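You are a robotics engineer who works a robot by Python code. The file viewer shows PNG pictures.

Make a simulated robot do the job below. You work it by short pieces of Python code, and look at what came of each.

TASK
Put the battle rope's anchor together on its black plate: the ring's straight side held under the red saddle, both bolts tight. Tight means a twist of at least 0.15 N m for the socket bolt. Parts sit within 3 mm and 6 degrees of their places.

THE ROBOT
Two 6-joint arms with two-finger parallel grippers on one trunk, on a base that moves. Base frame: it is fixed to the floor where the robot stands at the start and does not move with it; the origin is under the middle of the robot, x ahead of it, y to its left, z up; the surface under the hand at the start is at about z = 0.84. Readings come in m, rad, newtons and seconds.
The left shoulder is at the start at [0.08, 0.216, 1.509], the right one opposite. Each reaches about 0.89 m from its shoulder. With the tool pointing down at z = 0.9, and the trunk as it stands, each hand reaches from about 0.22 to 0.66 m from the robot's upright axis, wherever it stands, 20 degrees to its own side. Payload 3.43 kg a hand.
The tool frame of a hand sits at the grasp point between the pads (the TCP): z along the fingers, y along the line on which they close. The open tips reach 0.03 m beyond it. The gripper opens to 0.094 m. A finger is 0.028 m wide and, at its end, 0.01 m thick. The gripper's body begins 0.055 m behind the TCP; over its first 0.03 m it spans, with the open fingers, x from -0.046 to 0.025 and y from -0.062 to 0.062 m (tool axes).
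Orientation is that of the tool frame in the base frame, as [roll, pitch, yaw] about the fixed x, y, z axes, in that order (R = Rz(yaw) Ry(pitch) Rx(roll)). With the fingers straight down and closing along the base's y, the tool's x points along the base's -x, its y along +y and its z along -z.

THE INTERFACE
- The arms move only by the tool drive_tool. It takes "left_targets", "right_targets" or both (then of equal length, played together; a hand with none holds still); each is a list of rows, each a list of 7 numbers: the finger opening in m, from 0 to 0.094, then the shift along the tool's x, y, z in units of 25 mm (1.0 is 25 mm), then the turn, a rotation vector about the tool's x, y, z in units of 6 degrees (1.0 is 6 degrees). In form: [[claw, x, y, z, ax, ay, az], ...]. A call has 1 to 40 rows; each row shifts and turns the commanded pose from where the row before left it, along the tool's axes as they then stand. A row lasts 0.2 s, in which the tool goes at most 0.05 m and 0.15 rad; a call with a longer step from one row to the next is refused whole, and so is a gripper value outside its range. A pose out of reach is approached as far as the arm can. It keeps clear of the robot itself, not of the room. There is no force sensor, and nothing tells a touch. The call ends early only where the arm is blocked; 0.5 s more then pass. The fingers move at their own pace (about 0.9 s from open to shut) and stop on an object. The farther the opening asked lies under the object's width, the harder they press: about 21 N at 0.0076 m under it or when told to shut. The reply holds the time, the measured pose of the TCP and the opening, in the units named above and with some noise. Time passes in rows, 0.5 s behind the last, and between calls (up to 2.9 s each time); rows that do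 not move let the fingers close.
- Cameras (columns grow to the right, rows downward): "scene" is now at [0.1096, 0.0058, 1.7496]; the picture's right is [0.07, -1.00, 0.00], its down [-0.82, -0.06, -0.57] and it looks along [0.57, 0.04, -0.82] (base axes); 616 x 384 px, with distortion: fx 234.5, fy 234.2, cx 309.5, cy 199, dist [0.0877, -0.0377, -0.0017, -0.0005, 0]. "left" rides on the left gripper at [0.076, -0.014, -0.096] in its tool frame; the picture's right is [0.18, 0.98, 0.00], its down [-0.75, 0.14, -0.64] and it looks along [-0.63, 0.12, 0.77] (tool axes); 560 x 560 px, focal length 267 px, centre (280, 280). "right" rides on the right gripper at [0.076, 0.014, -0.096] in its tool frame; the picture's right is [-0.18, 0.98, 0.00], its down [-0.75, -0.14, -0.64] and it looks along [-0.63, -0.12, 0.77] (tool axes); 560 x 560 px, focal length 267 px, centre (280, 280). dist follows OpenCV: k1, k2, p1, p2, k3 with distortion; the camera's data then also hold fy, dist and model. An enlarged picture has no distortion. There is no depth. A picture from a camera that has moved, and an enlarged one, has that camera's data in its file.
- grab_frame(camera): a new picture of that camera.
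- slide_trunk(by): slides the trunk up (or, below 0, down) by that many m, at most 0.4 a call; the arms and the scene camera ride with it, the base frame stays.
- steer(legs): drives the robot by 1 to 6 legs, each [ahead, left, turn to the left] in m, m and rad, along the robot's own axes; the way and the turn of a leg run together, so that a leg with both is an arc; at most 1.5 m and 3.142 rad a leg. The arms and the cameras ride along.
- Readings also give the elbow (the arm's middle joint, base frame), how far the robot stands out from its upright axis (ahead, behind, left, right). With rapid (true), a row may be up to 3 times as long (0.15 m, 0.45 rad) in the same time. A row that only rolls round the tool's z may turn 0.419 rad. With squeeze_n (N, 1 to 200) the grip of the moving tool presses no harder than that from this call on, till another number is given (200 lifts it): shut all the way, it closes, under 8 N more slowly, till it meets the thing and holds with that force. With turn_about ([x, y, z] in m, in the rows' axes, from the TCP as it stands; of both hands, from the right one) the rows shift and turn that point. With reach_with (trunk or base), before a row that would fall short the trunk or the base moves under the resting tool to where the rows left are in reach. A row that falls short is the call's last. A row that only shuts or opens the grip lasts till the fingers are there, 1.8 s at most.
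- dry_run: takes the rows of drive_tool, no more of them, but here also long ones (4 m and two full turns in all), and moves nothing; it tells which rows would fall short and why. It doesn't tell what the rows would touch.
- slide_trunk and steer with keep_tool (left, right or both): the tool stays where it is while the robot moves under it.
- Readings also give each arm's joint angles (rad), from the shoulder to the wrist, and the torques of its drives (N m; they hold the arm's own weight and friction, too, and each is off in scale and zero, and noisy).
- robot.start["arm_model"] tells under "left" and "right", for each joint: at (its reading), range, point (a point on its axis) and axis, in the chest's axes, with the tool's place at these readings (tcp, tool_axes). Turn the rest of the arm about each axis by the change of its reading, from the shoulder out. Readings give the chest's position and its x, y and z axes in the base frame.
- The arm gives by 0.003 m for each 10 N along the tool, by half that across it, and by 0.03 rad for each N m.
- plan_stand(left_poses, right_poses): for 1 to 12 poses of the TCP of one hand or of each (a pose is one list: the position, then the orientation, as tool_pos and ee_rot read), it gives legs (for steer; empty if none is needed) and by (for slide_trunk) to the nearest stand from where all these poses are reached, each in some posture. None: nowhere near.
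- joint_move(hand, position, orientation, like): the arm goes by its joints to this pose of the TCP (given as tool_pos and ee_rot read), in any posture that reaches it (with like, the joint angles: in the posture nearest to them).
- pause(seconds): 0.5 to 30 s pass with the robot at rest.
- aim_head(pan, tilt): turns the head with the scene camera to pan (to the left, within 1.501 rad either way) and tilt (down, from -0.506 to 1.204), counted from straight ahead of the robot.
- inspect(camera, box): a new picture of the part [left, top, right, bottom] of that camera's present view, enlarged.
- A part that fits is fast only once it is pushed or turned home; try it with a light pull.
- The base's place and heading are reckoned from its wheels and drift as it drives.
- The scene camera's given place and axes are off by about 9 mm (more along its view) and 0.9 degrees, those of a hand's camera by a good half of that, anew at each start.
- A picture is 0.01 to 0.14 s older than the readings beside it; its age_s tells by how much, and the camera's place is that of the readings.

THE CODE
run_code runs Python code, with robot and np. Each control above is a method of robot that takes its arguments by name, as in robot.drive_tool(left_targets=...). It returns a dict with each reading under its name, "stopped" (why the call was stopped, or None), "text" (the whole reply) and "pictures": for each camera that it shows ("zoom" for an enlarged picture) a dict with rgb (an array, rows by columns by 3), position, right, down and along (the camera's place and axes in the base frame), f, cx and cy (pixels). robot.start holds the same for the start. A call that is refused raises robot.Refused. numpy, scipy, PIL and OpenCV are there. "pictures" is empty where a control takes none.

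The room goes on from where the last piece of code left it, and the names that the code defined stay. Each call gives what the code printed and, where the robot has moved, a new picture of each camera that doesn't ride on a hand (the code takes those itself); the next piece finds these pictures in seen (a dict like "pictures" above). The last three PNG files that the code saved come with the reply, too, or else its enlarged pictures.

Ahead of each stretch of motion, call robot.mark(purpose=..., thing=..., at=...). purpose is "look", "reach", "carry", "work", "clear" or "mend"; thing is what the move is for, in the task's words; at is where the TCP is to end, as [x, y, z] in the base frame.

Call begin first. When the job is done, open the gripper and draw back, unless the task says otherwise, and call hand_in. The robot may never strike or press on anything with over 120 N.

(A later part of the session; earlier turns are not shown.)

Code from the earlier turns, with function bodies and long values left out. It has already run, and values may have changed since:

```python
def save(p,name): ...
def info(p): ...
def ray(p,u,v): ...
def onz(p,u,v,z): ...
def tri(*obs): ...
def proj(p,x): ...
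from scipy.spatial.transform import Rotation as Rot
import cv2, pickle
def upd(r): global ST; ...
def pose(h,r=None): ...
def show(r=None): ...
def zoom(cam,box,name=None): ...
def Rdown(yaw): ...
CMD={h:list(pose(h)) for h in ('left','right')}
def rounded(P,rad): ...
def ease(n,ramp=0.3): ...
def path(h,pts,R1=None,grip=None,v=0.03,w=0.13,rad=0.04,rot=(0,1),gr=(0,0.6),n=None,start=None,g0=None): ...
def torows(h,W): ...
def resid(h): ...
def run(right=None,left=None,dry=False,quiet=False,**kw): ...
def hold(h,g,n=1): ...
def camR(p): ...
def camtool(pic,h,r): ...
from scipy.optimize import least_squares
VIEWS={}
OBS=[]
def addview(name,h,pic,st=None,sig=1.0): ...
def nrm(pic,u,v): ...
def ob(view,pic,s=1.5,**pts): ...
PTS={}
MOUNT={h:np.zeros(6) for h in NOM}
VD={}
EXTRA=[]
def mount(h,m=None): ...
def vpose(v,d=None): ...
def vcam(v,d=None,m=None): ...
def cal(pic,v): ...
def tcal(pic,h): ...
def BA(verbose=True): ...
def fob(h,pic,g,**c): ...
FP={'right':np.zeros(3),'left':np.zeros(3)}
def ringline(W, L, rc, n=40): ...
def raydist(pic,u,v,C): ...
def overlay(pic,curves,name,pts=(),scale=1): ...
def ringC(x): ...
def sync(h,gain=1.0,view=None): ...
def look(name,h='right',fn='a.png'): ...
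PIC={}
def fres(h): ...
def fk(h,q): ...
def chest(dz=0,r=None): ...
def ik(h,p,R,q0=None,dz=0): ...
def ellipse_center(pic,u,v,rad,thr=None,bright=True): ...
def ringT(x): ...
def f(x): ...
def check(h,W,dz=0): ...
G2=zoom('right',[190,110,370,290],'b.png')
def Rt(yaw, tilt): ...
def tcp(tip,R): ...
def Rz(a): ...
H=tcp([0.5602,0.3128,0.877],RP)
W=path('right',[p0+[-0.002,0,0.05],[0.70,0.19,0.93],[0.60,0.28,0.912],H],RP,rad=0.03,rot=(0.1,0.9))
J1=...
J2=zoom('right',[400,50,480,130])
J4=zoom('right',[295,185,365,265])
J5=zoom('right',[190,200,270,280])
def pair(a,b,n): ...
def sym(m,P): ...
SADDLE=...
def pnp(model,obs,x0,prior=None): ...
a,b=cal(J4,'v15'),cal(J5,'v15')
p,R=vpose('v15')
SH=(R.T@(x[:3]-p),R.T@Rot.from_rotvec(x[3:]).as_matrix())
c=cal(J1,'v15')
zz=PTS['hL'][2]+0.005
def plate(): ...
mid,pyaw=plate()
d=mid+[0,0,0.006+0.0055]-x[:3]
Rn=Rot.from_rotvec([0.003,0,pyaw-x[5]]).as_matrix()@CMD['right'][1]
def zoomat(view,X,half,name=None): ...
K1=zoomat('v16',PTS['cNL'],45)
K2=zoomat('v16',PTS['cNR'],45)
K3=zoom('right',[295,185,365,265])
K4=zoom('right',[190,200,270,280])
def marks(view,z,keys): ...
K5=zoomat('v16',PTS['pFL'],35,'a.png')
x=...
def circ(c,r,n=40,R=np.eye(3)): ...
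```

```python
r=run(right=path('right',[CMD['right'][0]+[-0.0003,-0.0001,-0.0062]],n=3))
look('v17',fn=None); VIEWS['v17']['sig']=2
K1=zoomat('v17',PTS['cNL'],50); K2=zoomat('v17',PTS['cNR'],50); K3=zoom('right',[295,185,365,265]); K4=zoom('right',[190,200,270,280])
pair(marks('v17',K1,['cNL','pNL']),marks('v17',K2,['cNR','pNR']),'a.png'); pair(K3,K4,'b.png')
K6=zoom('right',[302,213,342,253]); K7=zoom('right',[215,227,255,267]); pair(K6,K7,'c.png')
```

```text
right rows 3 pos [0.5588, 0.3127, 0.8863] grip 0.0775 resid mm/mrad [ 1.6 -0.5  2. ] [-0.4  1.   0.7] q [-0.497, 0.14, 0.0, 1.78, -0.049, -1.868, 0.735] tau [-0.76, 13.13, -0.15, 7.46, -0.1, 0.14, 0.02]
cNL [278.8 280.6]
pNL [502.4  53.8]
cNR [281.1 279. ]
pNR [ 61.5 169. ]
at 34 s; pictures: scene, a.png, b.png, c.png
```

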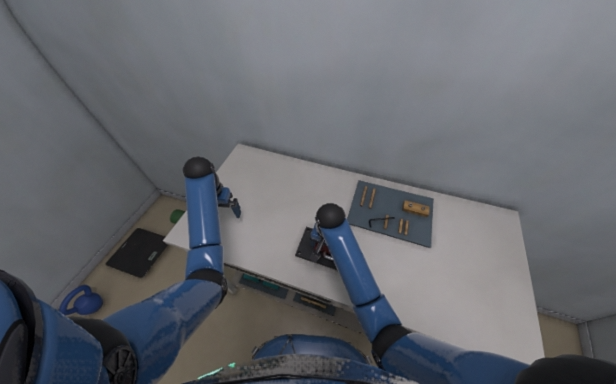

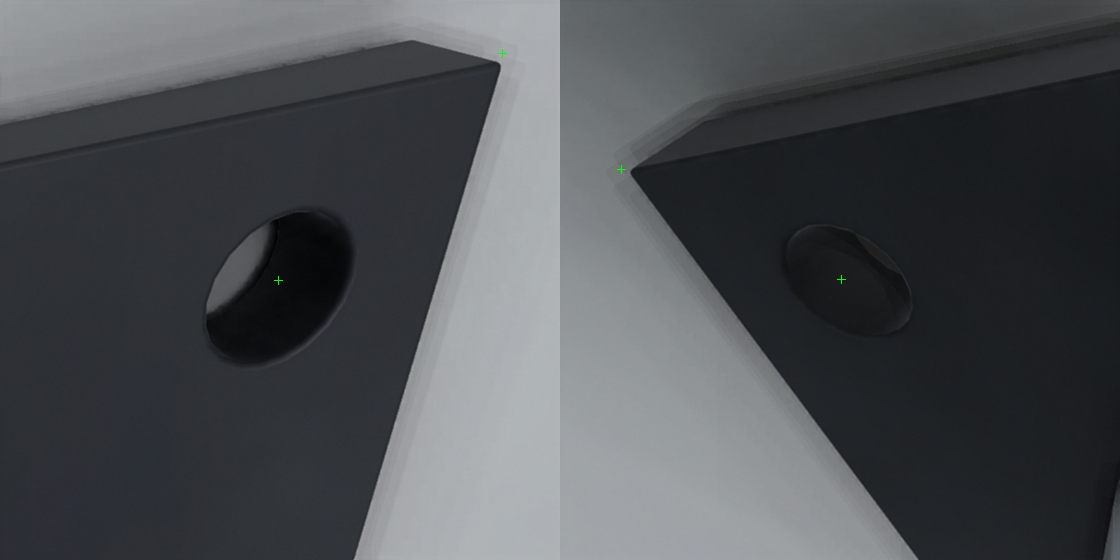

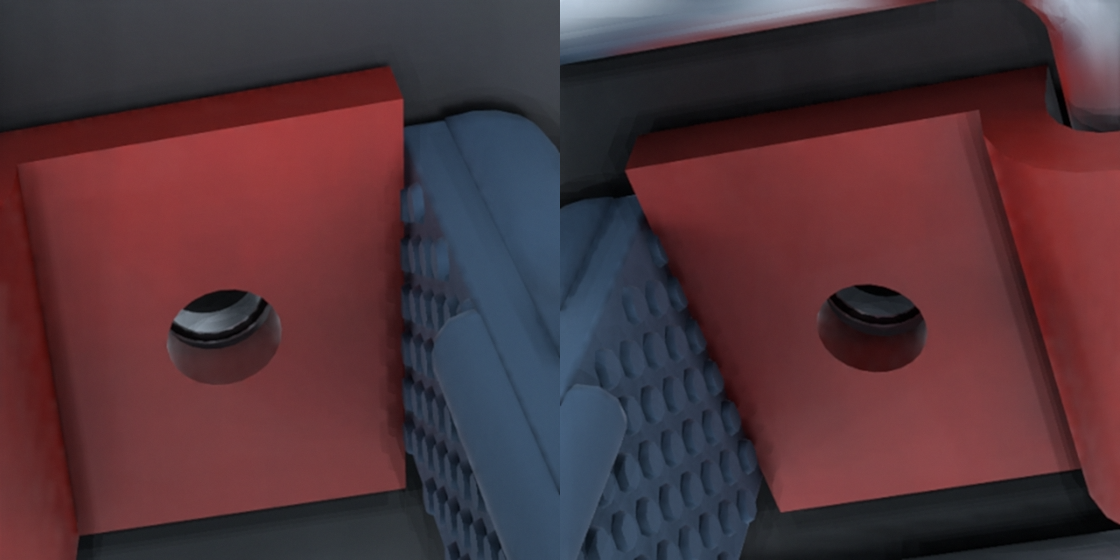

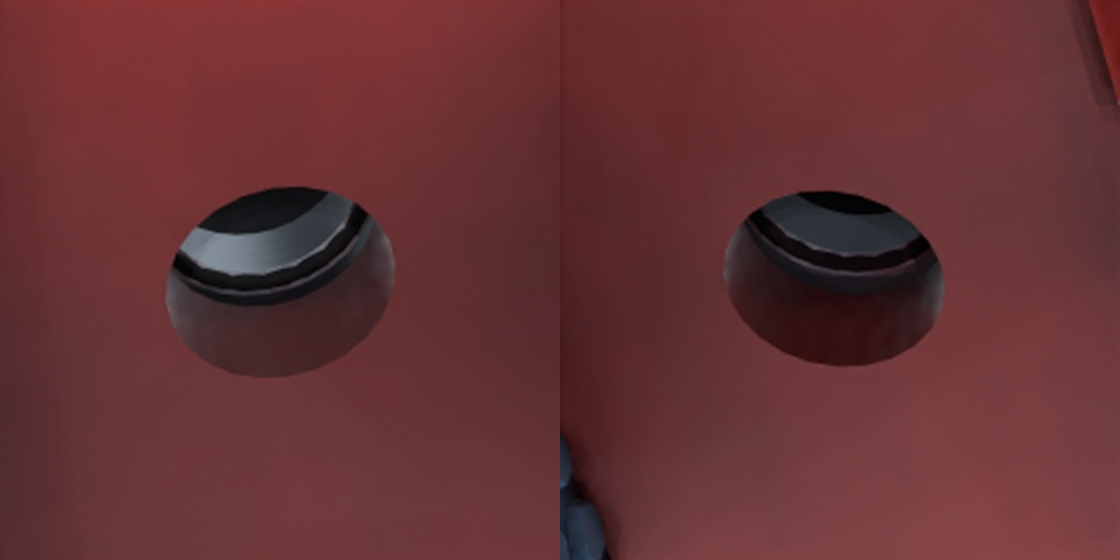

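```python
ob('v17',K1,s=2,cNL=(280,287.5),pNL=(501,64)); ob('v17',K2,s=2,cNR=(288,280.5),pNR=(69,171))
BA(False); print(VD['v17']*1000)
x=pnp(SADDLE,[(cal(K3,'v17'),k,uv) for k,uv in (('A',(403,98)),('Ab',(390,67)),('C',(404,488)),('h1',(224,337)))]+[(cal(K4,'v17'),k,uv) for k,uv in (('B',(66,170)),('Bb',(78,135)),('D',(220,511)),('h2',(312,328)))],[0.56,0.31,0.87,0,0,0])
print(plate(),vpose('v17')[0],CMD['right'][0])
Rs=Rot.from_rotvec(x[3:]).as_matrix()
overlay(cal(K6,'v17'),[circ(PTS['hL'],0.0044),circ(x[:3]+Rs@[0,0.025,0],0.0045),circ(x[:3]+Rs@[0,0.025,-0.006],0.0045)],'a.png')
overlay(cal(K7,'v17'),[circ(PTS['hR'],0.0044),circ(x[:3]+Rs@[0,-0.025,0],0.0045),circ(x[:3]+Rs@[0,-0.025,-0.006],0.0045)],'b.png')
```

```text
[-0.3641 -0.1644  0.21   -0.1464  0.2235  1.3222]
pnp [ 0.5602  0.3126  0.859  -0.0067  0.0024  0.0077] res [ 0.7  2.3 -1.5 -3.4 -0.2 -0.4  0.2  1.4 -0.7  1.4  1.4 -3.5  0.   0.7  0.2  1.4] sd [0.1  0.05 0.15 5.13 5.1  3.07]
(array([0.5599, 0.3124, 0.8523]), np.float64(0.00561145600786032)) [0.5584 0.3125 0.8856] [0.5572 0.3132 0.8843]
at 34 s; pictures: a.png, b.png
```

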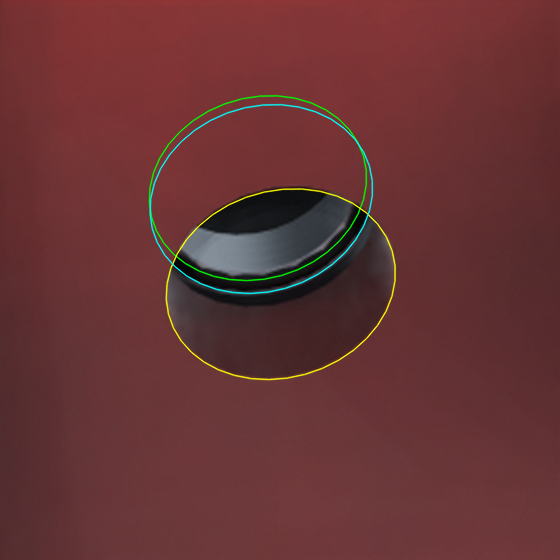

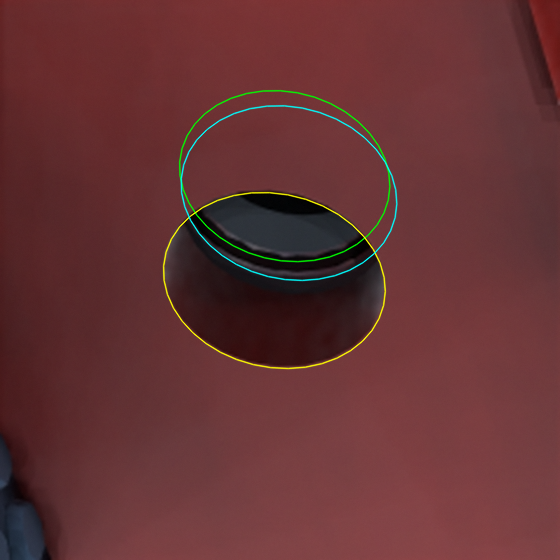

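```python
for t in (0.0045,0.005,0.0055):
    S2=dict(SADDLE); S2['Ab']=[-0.018,0.039,-t]; S2['Bb']=[-0.018,-0.039,-t]
    x=pnp(S2,[(cal(K3,'v17'),k,uv) for k,uv in (('A',(403,98)),('Ab',(390,67)),('C',(404,488)),('h1',(224,337)))]+[(cal(K4,'v17'),k,uv) for k,uv in (('B',(66,170)),('Bb',(78,135)),('D',(220,511)),('h2',(312,328)))],[0.56,0.31,0.87,0,0,0])
z=zoom('right',[240,190,300,250],'a.png')
z=zoom('right',[325,180,375,230],'b.png')
```

```text
pnp [ 0.5601  0.3126  0.8588 -0.0031 -0.0108  0.0097] res [-0.3 -0.3  0.3  1.   0.3 -0.5 -0.1 -0.  -0.2 -1.3 -0.3  1.2  0.2  0.2  0.2 -0.2] sd [0.1  0.05 0.15 5.2  5.13 3.06]
pnp [ 0.5601  0.3126  0.8589 -0.0042 -0.0058  0.0091] res [ 0.   0.6 -0.3 -0.5  0.1 -0.5 -0.   0.4 -0.4 -0.4  0.2 -0.3  0.1  0.3  0.2  0.4] sd [0.1  0.05 0.15 5.18 5.12 3.07]
pnp [ 0.5602  0.3126  0.8589 -0.0054 -0.0014  0.0084] res [ 0.4  1.5 -0.9 -1.9 -0.1 -0.5  0.1  0.9 -0.5  0.6  0.8 -1.9  0.1  0.5  0.2  0.9] sd [0.1  0.05 0.15 5.15 5.11 3.07]
at 34 s; pictures: a.png, b.png
```

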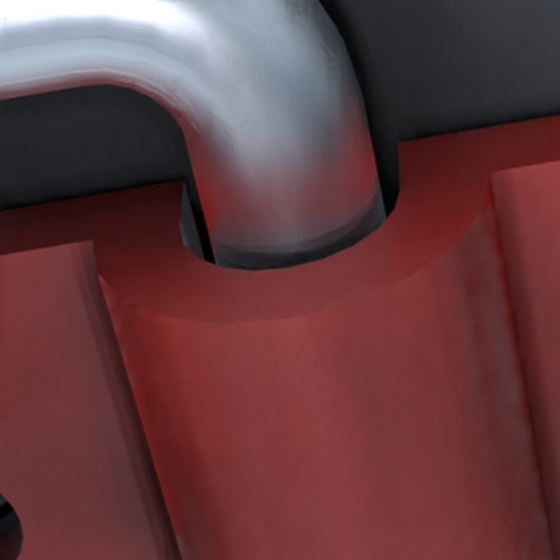

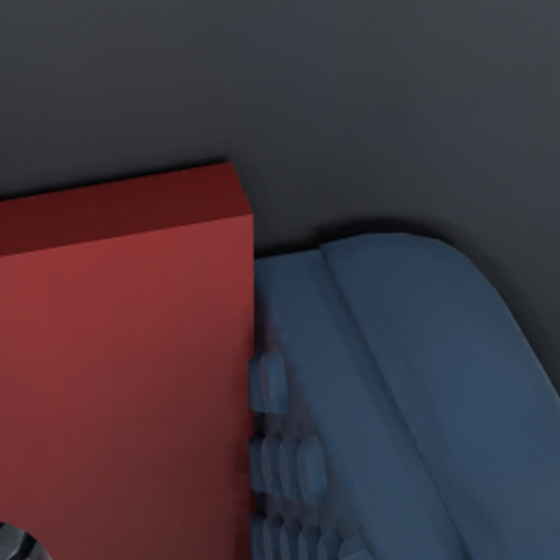

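```python
SADDLE['Ab']=[-0.018,0.039,-0.0049]; SADDLE['Bb']=[-0.018,-0.039,-0.0049]
EXTRA[9]=lambda m,P:(P['sA'][2]-0.005-0.8490)/0.001
r=run(right=path('right',[CMD['right'][0]+[-0.0002,-0.0002,-0.002]],n=2))
look('v18',fn=None); VIEWS['v18']['sig']=2
K1=zoomat('v18',PTS['cNL'],50); K2=zoomat('v18',PTS['cNR'],50); K3=zoom('right',[295,185,365,265]); K4=zoom('right',[190,200,270,280])
pair(marks('v18',K1,['cNL','pNL']),marks('v18',K2,['cNR','pNR']),'a.png'); pair(K3,K4,'b.png')
K6=zoom('right',[302,213,342,253]); K7=zoom('right',[215,227,255,267]); pair(K6,K7,'c.png')
```

```text
right rows 2 pos [0.559, 0.3121, 0.8853] grip 0.0775 resid mm/mrad [ 2.  -0.9  3. ] [-1.4  1.   0.7] q [-0.499, 0.14, 0.0, 1.778, -0.049, -1.866, 0.735] tau [-1.23, 11.44, -0.69, 6.36, -0.06, 0.15, 0.05]
cNL [281.4 277.3]
pNL [505.9  51.6]
cNR [281.4 279.4]
pNR [ 62.3 170.2]
at 34 s; pictures: scene, a.png, b.png, c.png
```

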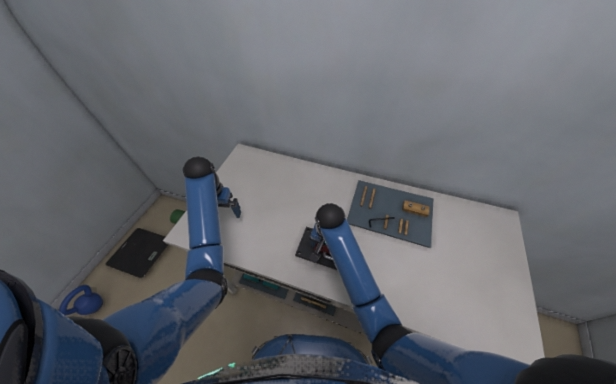

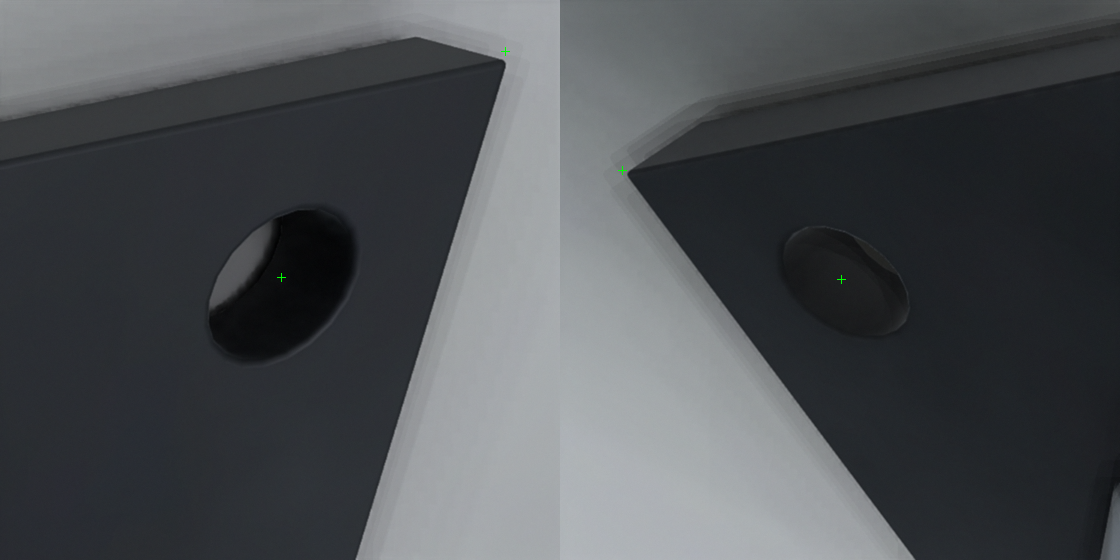

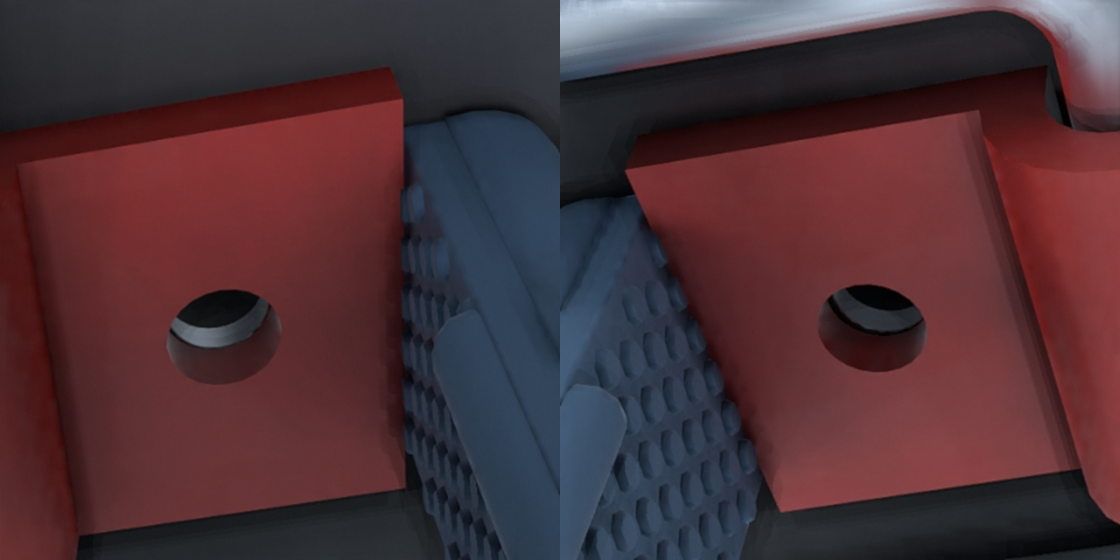

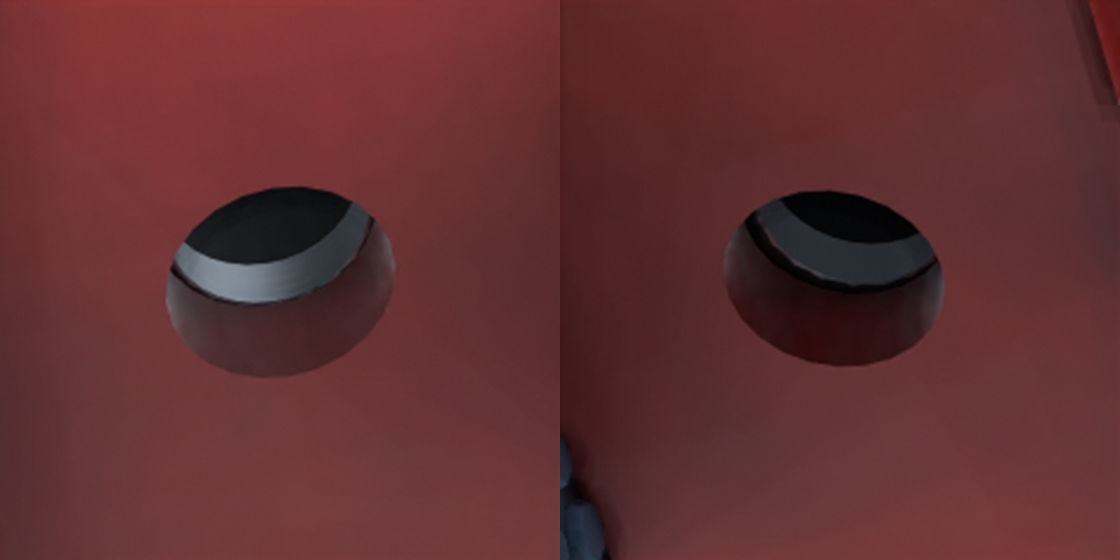

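```python
ob('v18',K1,s=2,cNL=(283,286),pNL=(506,61)); ob('v18',K2,s=2,cNR=(285,282),pNR=(66,173))
p0=CMD['right'][0].copy()
robot.mark(purpose='clear',thing='the red saddle',at=[p0[0],p0[1],0.945])
r=run(right=[(p0+[0,0,0.001],CMD['right'][1],0.086),(p0+[0,0,0.002],CMD['right'][1],0.086)])
K8=zoom('right',[302,213,342,253]); K9=zoom('right',[215,227,255,267]); pair(K8,K9,'c.png')
r=upd(robot.slide_trunk(by=0.06)); show()
for h in CMD: CMD[h][0]=CMD[h][0]+[0,0,0.06]
print(resid('right'),resid('left'))
look('v19',fn=None); M1=zoomat('v19',plate()[0],75,'a.png')
```

```text
right rows 2 pos [0.5591, 0.3123, 0.8853] grip 0.0862 resid mm/mrad [ 2.1 -0.7  1. ] [-3.6  4.   2.5] q [-0.499, 0.14, 0.0, 1.778, -0.049, -1.868, 0.735] tau [-0.67, 12.52, -0.41, 6.77, -0.17, 0.06, 0.15]
t 36.2 stopped None
left [0.5511, 0.6967, 0.9782] [3.141, -0.003, -2.879] 0.0941 q [0.276, 0.368, 0.0, 1.571, 0.0, -1.939, -0.276] tau [0.66, 14.34, -0.84, 4.73, 0.01, -0.08, 0.01]
right [0.5593, 0.3121, 0.945] [3.141, 0.07, -3.13] 0.0862 q [-0.497, 0.14, 0.0, 1.782, -0.049, -1.869, 0.735] tau [-1.17, 13.27, -0.4, 7.76, -0.09, -0.02, -0.03]
base [0.1201, 0.2282, 0.266] chest [0.1237, 0.2231, 1.4282]
(array([ 2.3, -0.9,  0.7]), array([-2.4,  2. ,  1.6])) (array([-0.7, -1.4, -0.8]), array([-0.5,  1.9, -0. ]))
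at 36 s; pictures: scene, c.png, a.png
```

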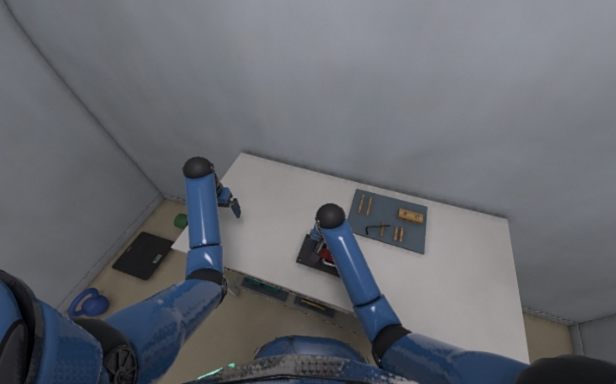

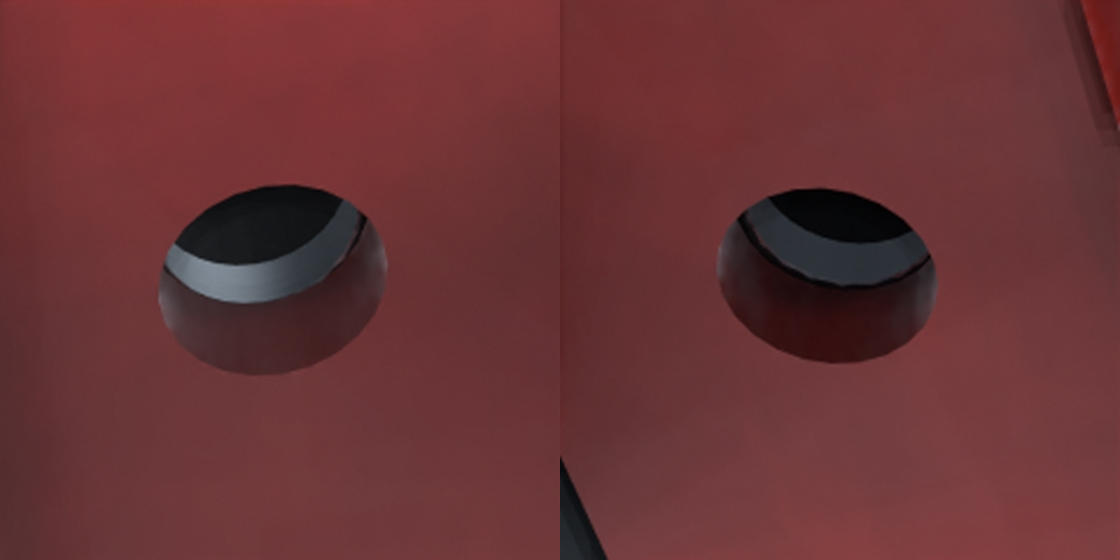

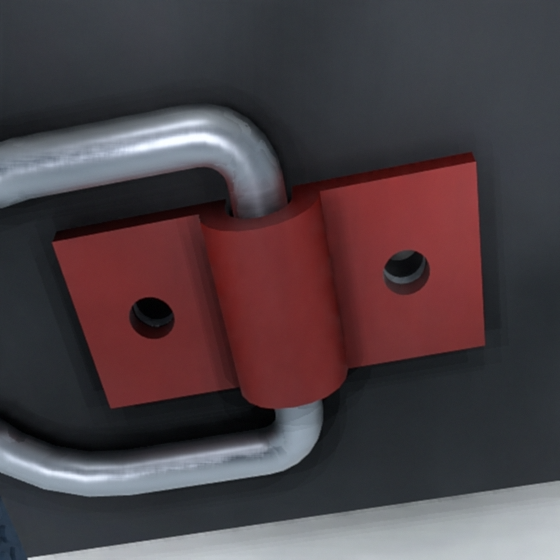

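```python
ob('v19',M1,s=1.2,tA=(476,161),tB=(52.5,241),tC=(485.5,345),tD=(112,408.5),th1=(406.7,272),th2=(152,317.5))
ob('v18',K3,s=2.5,tA=(403,98.5),tC=(404,488),th1=(224,337)); ob('v18',K4,s=2.5,tB=(66,170),tD=(220,511),th2=(312,328))
M2=zoomat('v19',PTS['cNL'],35); M3=zoomat('v19',PTS['cNR'],35); M4=zoomat('v19',PTS['cFL'],30)
pair(marks('v19',M2,['cNL','pNL']),marks('v19',M3,['cNR','pNR']),'b.png')
sync('right',0.4,'v19')
RB=Rdown(1.5*np.pi); H=np.r_[PTS['b1'][:2],0.915]
W=path('right',[[0.80,0.085,0.935],H],RB,grip=0.03,rad=0.04,rot=(0,0.9),gr=(0.1,0.8))
if check('right',W)>0:
    robot.mark(purpose='reach',thing='the first bolt',at=[H[0],H[1],0.90])
    r=run(right=W)
    look('v20',fn='c.png'); N1=zoomat('v20',PTS['b1']+[0,0,0.004],50); save(marks('v20',N1,['b1']),'a.png')
```

```text
Traceback (most recent call last):
  File "code49", line 4, in <module>
    M2=zoomat('v19',PTS['cNL'],35); M3=zoomat('v19',PTS['cNR'],35); M4=zoomat('v19',PTS['cFL'],30)
                                                                                    ~~~^^^^^^^
KeyError: 'cFL'
at 36 s; pictures: 151_zoom.png, 152_zoom.png
```

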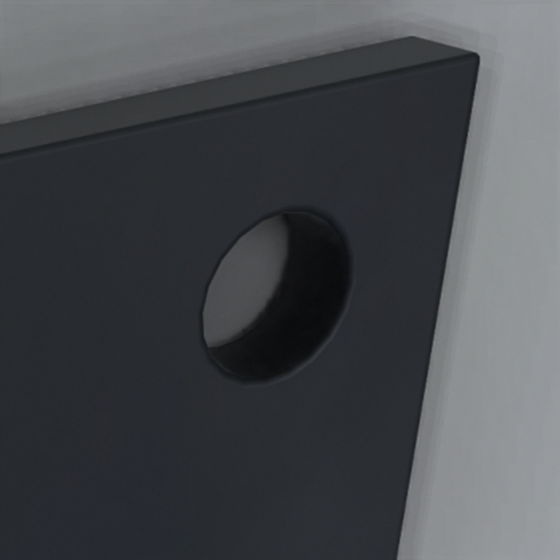

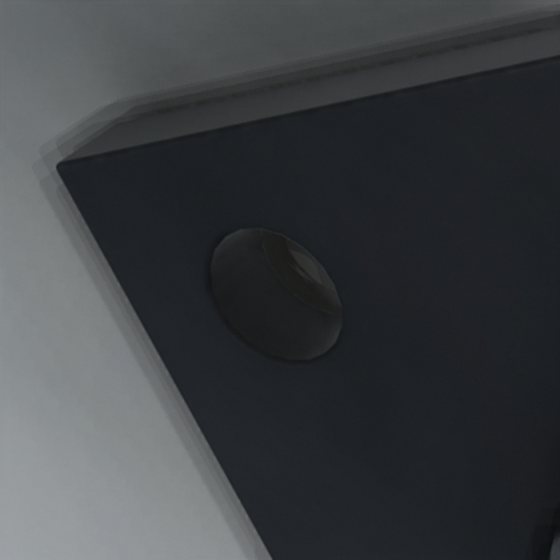

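```python
ob('v19',M2,s=2.5,cNL=(276,296),pNL=(481,55)); ob('v19',M3,s=2.5,cNR=(276,294),pNR=(55,164))
BA(False); print(VD['v19']*1000,{k:PTS[k] for k in ('th1','hL','th2','hR','b1','b2')})
sync('right',0.4,'v19')
RB=Rdown(1.5*np.pi); H=np.r_[PTS['b1'][:2],0.915]
W=path('right',[[0.80,0.085,0.935],H],RB,grip=0.03,rad=0.04,rot=(0,0.9),gr=(0.1,0.8))
if check('right',W)>0:
    robot.mark(purpose='reach',thing='the first bolt',at=[H[0],H[1],0.90])
    r=run(right=W)
    look('v20',fn='c.png'); N1=zoomat('v20',PTS['b1']+[0,0,0.004],50); save(marks('v20',N1,['b1']),'a.png')
```

```text
[-0.417   0.4041 -0.5978  0.5226  0.074   0.599 ] {'th1': array([0.5593, 0.3374, 0.8578]), 'hL': array([0.56  , 0.3374, 0.8524]), 'th2': array([0.5598, 0.2874, 0.858 ]), 'hR': array([0.5603, 0.2873, 0.8524]), 'b1': array([0.8263, 0.0614, 0.8734]), 'b2': array([0.8267, 0.0151, 0.8734])}
min margin (np.float64(0.141), 5, array([0.56 , 0.31 , 0.944])) end q [ 0.22  0.67  0.    0.87  0.   -1.54 -1.53]
right rows 18 pos [0.8254, 0.0602, 0.9134] grip 0.0309 resid mm/mrad [-0.9 -1.2 -1.6] [ 7.   2.6 -2.2] q [0.225, 0.672, 0.0, 0.866, 0.005, -1.538, -1.531] tau [-1.17, 21.82, -0.4, 7.75, -0.1, 0.05, 0.01]
b1 [279.8 261.1]
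at 40 s; pictures: scene, c.png, a.png
```

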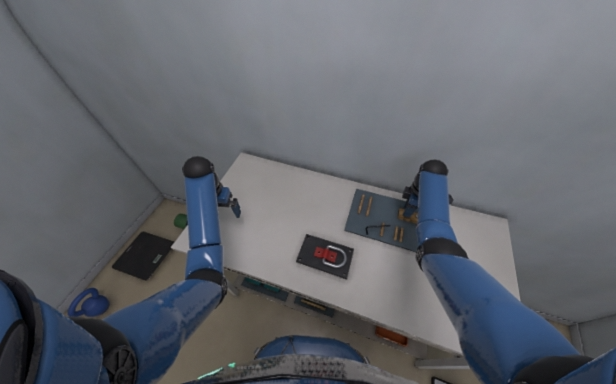

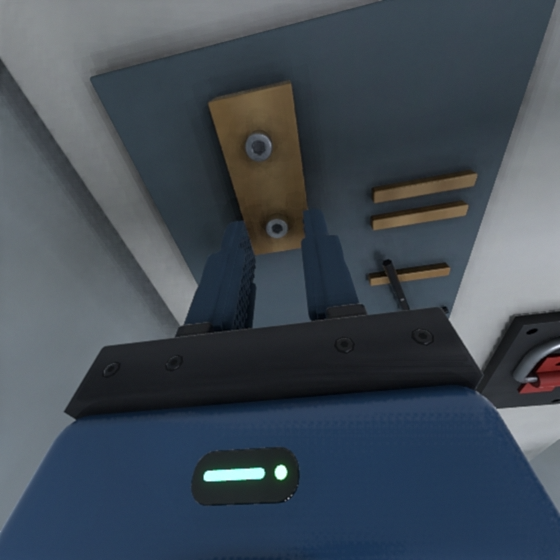

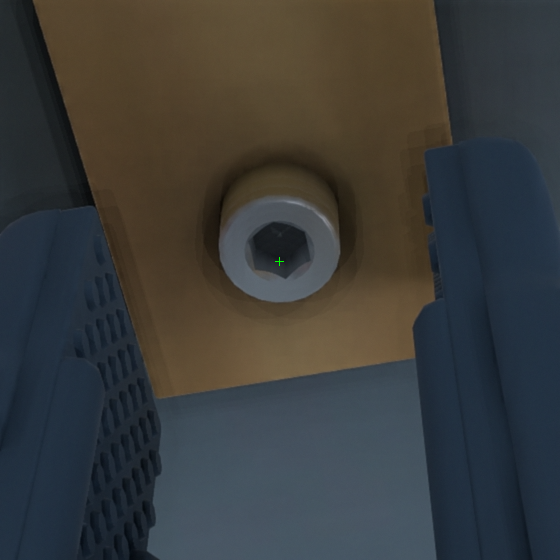

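```python
N2=zoom('right',[200,70,310,180],'a.png'); N3=zoom('right',[355,160,485,290],'b.png'); N4=zoom('right',[480,300,560,410],'c.png')
print(marks('v20',N4,['cFR','pFR','th2','tD']) and '')
```

```text
cFR [415.7 165.2]
pFR [372.8 134. ]
th2 [561.2 330.2]
tD [495.2 302.8]
at 40 s; pictures: a.png, b.png, c.png
```

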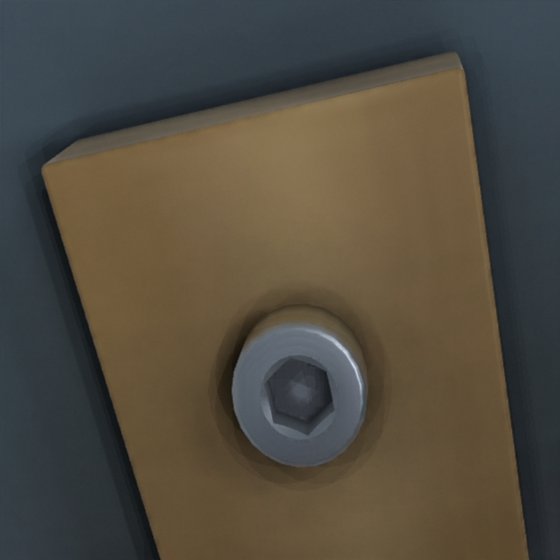

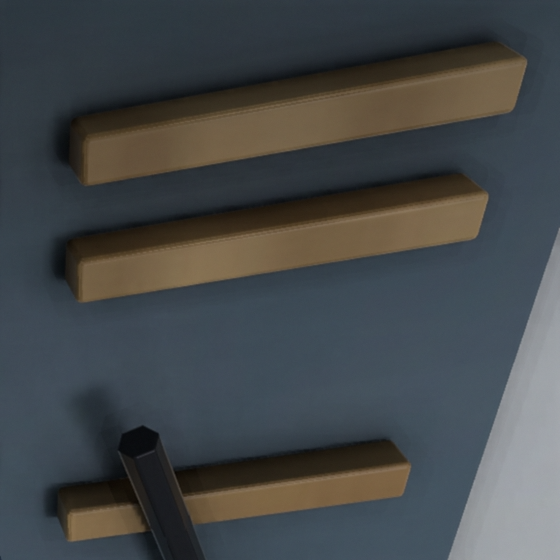

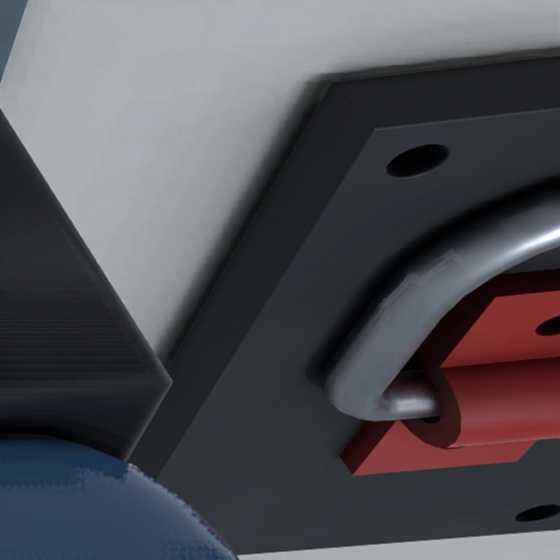

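```python
ob('v20',N1,s=1.5,b1=(279,249),kB=(159,398)); ob('v20',N2,s=1.5,b2=(297,395.5)); ob('v20',N4,s=2.5,cFR=(417.5,160.5),pFR=(374,129),tD=(497,296),tC=(355,475))
BA(); print(FP)
c=tcal(N1,'right')
for k,uv,sx in (('np',(425,151),1),('nm',(96,207),1),('fm',(161,425),-1)):
    o,d=ray(c,*uv); t=(0.0295-o[2])/d[2]; print(k,o+t*d)
p,R=vpose('v20'); print('bolt in tool',R.T@(PTS['b1']-p), p, CMD['right'][0], Rot.from_matrix(R@Rdown(1.5*np.pi).T).as_rotvec())
```

```text
right mount [ 3.1  1.9 -5.1 -9.9  0.6 -4.2] +- [0.3 0.2 0.6 1.6 1.2 1. ]
left mount [ 0. -0. -0.  0. -0.  0.] +- [4. 4. 4. 7. 7. 7.]
v1 [ 0.7  0.3  0.   0.7  1.4 -1.4]
v10 [ 0.2 -0.7  0.1 -0.2 -0.1  0.1]
v12 [-0.1  0.1 -0.1  0.1  0.  -0.1]
v15 [ 0.9 -0.1  0.2 -0.  -0.2 -0.3]
v16 [-0.6  0.1  0.4  0.3  0.4 -1.8]
v17 [-0.2 -0.3  0.4 -0.1  0.3  0.9]
v18 [-0.3 -0.1  0.1 -1.1  0.2  1. ]
v19 [-0.5  0.3 -0.7  0.5  0.1  0.6]
v2 [-0.1  0.1  0.   0.   0.4  0.4]
v20 [ 0.2  0.5  0.4  0.4  0.  -0.6]
v3 [ 0.   0.4 -0.2  0.1 -0.2 -0.6]
v5 [-0.1 -0.1  0.  -0.   0.  -0.1]
v6 [-0.  -0.   0.  -0.1  0.2  0.2]
v7 [-0.1 -0.3  0.3 -0.3 -0.3 -0.3]
v8 [ 0.2 -0.2  0.1 -0.1 -0.1 -0. ]
b1 [0.8264 0.061  0.8731] [0.2 0.3 0.6]
b2 [0.8267 0.0148 0.8731] [0.3 0.3 0.6]
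cFR [0.6066 0.2294 0.8524] [0.3 0.3 0.6]
cNL [0.5137 0.3952 0.8524] [0.3 0.3 0.6]
cNR [0.5145 0.229  0.8523] [0.3 0.3 0.6]
hL [0.56   0.3373 0.8524] [0.3 0.3 0.6]
hR [0.5603 0.2873 0.8524] [0.2 0.2 0.6]
kA [0.8065 0.0828 0.8652] [0.3 0.4 0.6]
kB [0.8459 0.0831 0.8652] [0.3 0.3 0.6]
mFL [0.9052 0.2725 0.8461] [0.5 0.4 0.8]
mNL [0.6858 0.2715 0.846 ] [0.3 0.3 0.8]
pFL [0.6175 0.4075 0.8525] [0.4 0.3 0.6]
pFR [0.6185 0.2178 0.8524] [0.3 0.3 0.6]
pNL [0.5019 0.4068 0.8523] [0.3 0.4 0.6]
pNR [0.5028 0.2171 0.8523] [0.3 0.3 0.6]
s1 [0.8756 0.2318 0.8554] [0.3 0.4 0.6]
s2 [0.7759 0.2313 0.8554] [0.3 0.4 0.6]
s3 [0.7766 0.1973 0.8554] [0.3 0.4 0.6]
sA [0.8621 0.0737 0.8524] [0.3 0.3 0.6]
sB [ 0.8682 -0.0042  0.8524] [0.3 0.4 0.6]
sC [0.898  0.0763 0.8524] [0.4 0.3 0.6]
sD [ 0.9038 -0.0013  0.8524] [0.5 0.4 0.6]
sh1 [0.8811 0.0611 0.8524] [0.4 0.3 0.6]
sh2 [0.8849 0.0111 0.8524] [0.4 0.4 0.6]
six [0.7389 0.1526 0.8591] [0.4 0.6 1.1]
tA [0.5411 0.351  0.8578] [0.8 0.4 1.8]
tB [0.5417 0.2733 0.8584] [0.8 0.6 1.6]
tC [0.5771 0.3514 0.858 ] [0.4 0.3 0.7]
tD [0.5783 0.2734 0.8577] [0.4 0.3 0.7]
th1 [0.5593 0.3373 0.8578] [1.  0.3 1.7]
th2 [0.5598 0.2873 0.858 ] [1.  0.5 1.6]
rms 0.3271504469238194 []
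{'right': array([ 0.0001,  0.0005, -0.0006]), 'left': array([0., 0., 0.])}
np [0.0138 0.0162 0.0295]
nm [ 0.0137 -0.016   0.0295]
fm [-0.0129 -0.016   0.0295]
bolt in tool [-0.0006 -0.0007  0.0412] [0.8258 0.0601 0.9143] [0.8263 0.0614 0.915 ] [ 0.0064  0.003  -0.0025]
at 40 s; pictures: none, as the robot has not moved
```

```python
d=R@np.array([-0.0006,-0.0007,0.0148])
r=run(right=path('right',[CMD['right'][0]+d],grip=0.020,n=4,gr=(0.3,1)))
look('v21',fn=None); VIEWS['v21']['sig']=2
O1=zoomat('v21',PTS['b1'],40); O2=zoomat('v21',PTS['b2'],40); pair(marks('v21',O1,['b1']),marks('v21',O2,['b2']),'a.png')
def attool(pic,h,u,v,z): return onz(tcal(pic,h),u,v,z)
```

```text
right rows 4 pos [0.8278, 0.0616, 0.8996] grip 0.02 resid mm/mrad [ 0.8 -0.4 -0.6] [ 5.   3.6 -2.2] q [0.223, 0.695, 0.0, 0.775, 0.003, -1.473, -1.529] tau [-1.12, 22.78, -0.2, 7.76, -0.03, 0.02, 0.1]
b1 [277.5 280.1]
b2 [281.7 283.2]
at 41 s; pictures: scene, a.png
```

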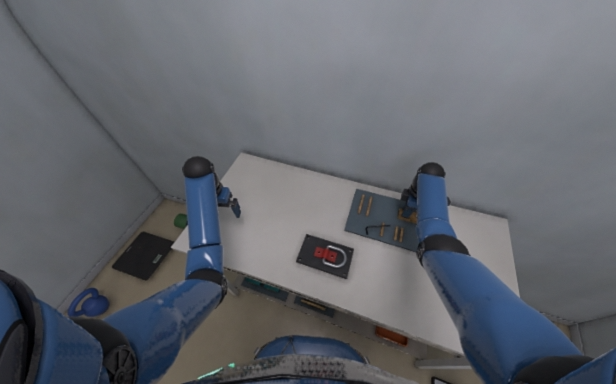

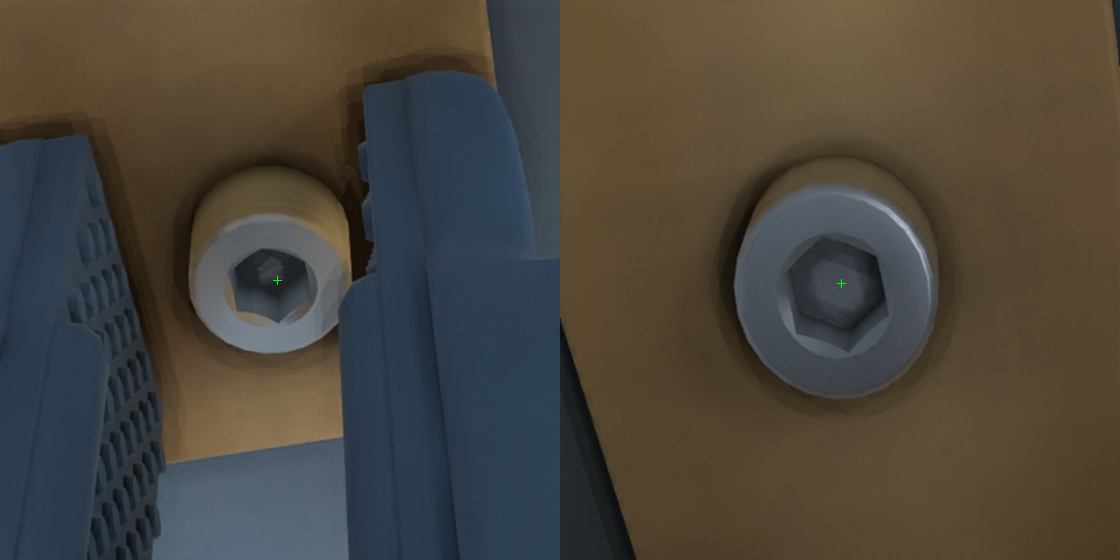

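```python
ob('v21',O1,s=2,b1=(271.5,285.5),kB=(166,464)); ob('v21',O2,s=2,b2=(274,295))
fob('right',O1,0.020,np=(364,87),nm=(87,135)); fob('right',N1,0.0304,np=(425,151),nm=(96,207))
BA(False); p,R=vpose('v21'); bt=R.T@(PTS['b1']-p); print('bolt in tool',bt,VD['v21']*1000,MOUNT['right']*1000,FP['right'])
d=R@np.array([bt[0],bt[1],0.0]); T=CMD['right'][0]+d
r=run(right=[(T,CMD['right'][1],0.017),(T,CMD['right'][1],0.004),(T,CMD['right'][1],0.004),(T,CMD['right'][1],0.004)])
look('v22',fn=None); VIEWS['v22']['sig']=2
O3=zoomat('v22',PTS['b1'],40); O4=zoomat('v22',PTS['b2'],40); pair(marks('v22',O3,['b1']),marks('v22',O4,['b2']),'a.png')
```

```text
bolt in tool [-0.0004  0.0013  0.027 ] [-0.498  -0.6425  1.0092  0.8915 -1.0059 -3.3048] [  3.3813   1.9919  -5.4164 -10.3242   0.2067  -4.1434] [ 0.0001  0.0007 -0.0005]
right rows 4 pos [0.8285, 0.0616, 0.9016] grip 0.0111 resid mm/mrad [ 2.8 -0.9  1.4] [ 5.   3.6 -2.2] q [0.222, 0.689, 0.0, 0.789, 0.003, -1.48, -1.527] tau [-1.14, 22.83, -0.27, 6.85, -0.02, 0.05, 0.02]
b1 [278.3 282.7]
b2 [282.4 276.6]
at 43 s; pictures: scene, a.png
```

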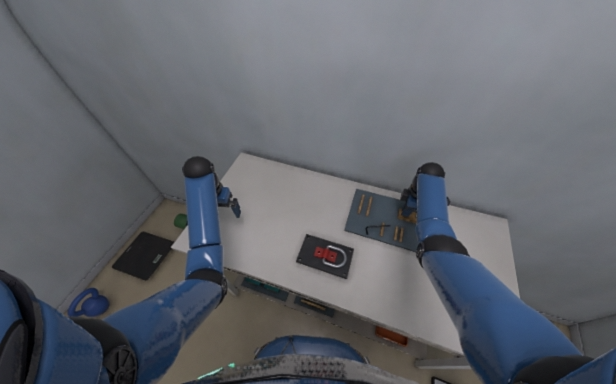

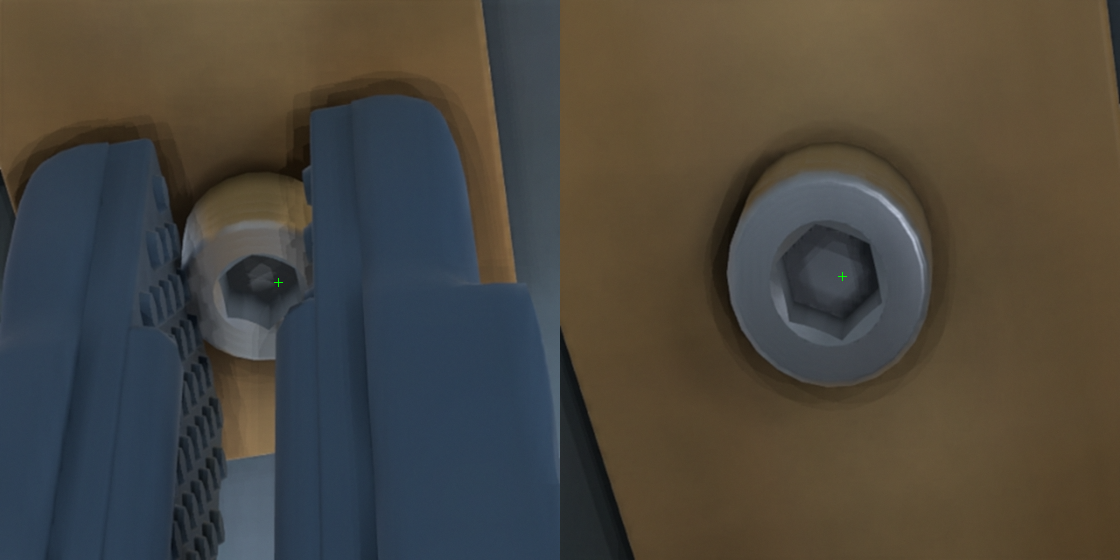

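```python
ob('v22',O4,s=2,b2=(266,283))
O5=zoom('right',[180,60,320,200],'b.png')
BA(False); p,R=vpose('v22'); print(p,CMD['right'][0],VD['v22']*1000, 'hole in tool',R.T@(PTS['b1']-p))
print('head in tool',attool(O3,'right',262,292,0.027))
print(nrm(O2,274,295)*266.8,nrm(O4,266,283)*266.8,nrm(O1,271.5,285.5)*266.8,nrm(O3,262,292)*266.8)
```

```text
[0.8268 0.0612 0.9011] [0.8257 0.0625 0.9002] [-1.0044 -0.1355 -0.1417  0.0252  0.2128 -0.3562] hole in tool [0.0003 0.0002 0.0278]
head in tool [ 0.0003 -0.      0.027 ]
[ -19.8561 -124.8505] [ -21.9988 -126.5647] [ -0.2143 -39.2122] [ -2.5713 -40.2836]
at 43 s; pictures: b.png
```

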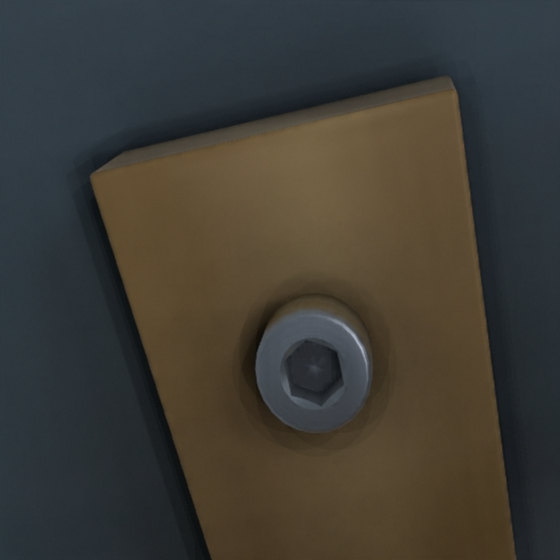

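```python
p0=CMD['right'][0].copy()
YI=0.35+2*np.pi
H=np.r_[PTS['hL'][:2],0.925]
W=path('right',[p0+[0.0005,-0.0003,0.026]],v=0.01)
W=W[:-1]+path('right',[p0+[0,0,0.040],[0.60,0.30,0.94],H],Rdown(YI),rad=0.02,start=W[-2][:2],rot=(0.05,0.95))
if check('right',W)>0:
    robot.mark(purpose='carry',thing='the first bolt',at=[H[0],H[1],0.90])
    r=run(right=W)
    look('v23',fn='c.png'); P1=zoom('right',[225,150,335,260],'a.png')
```

```text
min margin (np.float64(0.131), 5, array([0.606, 0.293, 0.94 ])) end q [-0.52  0.21  0.    1.63  0.   -1.84 -2.71]
right rows 24 pos [0.5613, 0.336, 0.9256] grip 0.0111 resid mm/mrad [ 1.4 -1.5  0.6] [-0.1  2.1  3. ] q [-0.511, 0.208, 0.0, 1.634, 0.002, -1.843, -2.717] tau [-0.89, 13.66, -0.11, 7.67, -0.01, -0.06, 0.05]
at 48 s; pictures: scene, c.png, a.png
```

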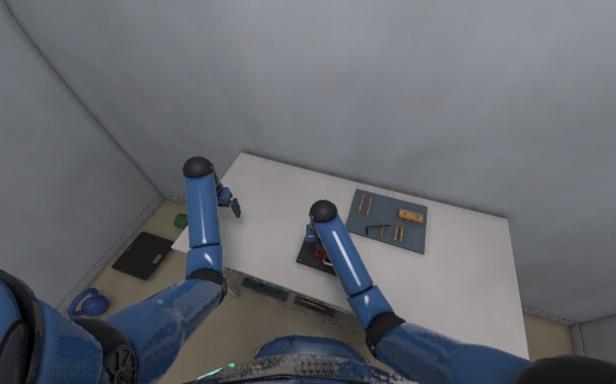

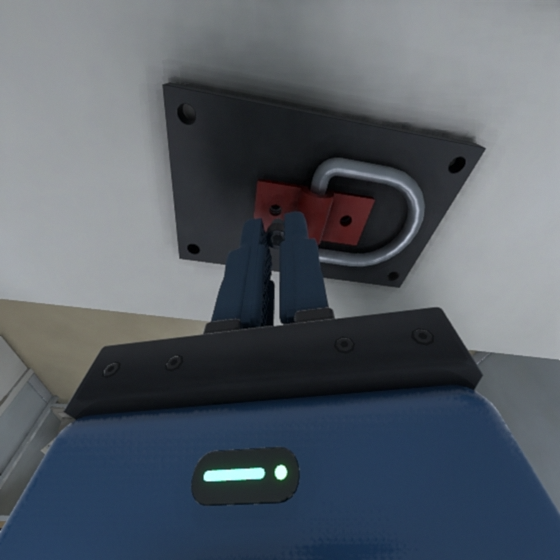

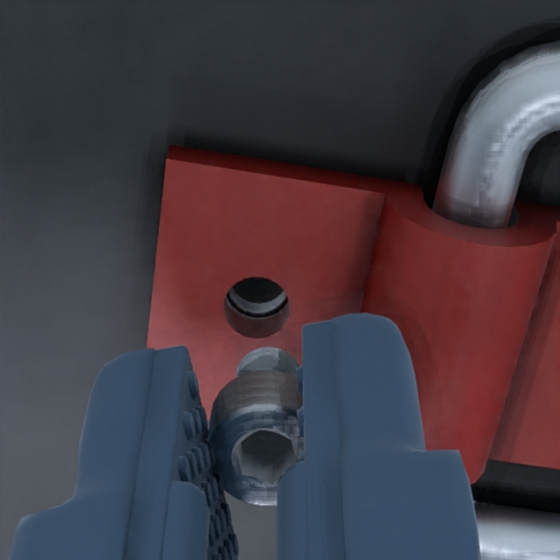

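```python
P2=zoom('right',[250,195,306,251],'a.png')
P3=zoom('right',[155,75,225,145]); P4=zoom('right',[425,130,495,200]); pair(P3,P4,'b.png')
P5=zoom('right',[310,180,390,260]); P6=zoom('right',[160,215,230,285]); pair(P5,P6,'c.png')
S2=robot.grab_frame(camera='scene')['pictures']['scene']
```

```text
at 48 s; pictures: a.png, b.png, c.png
```

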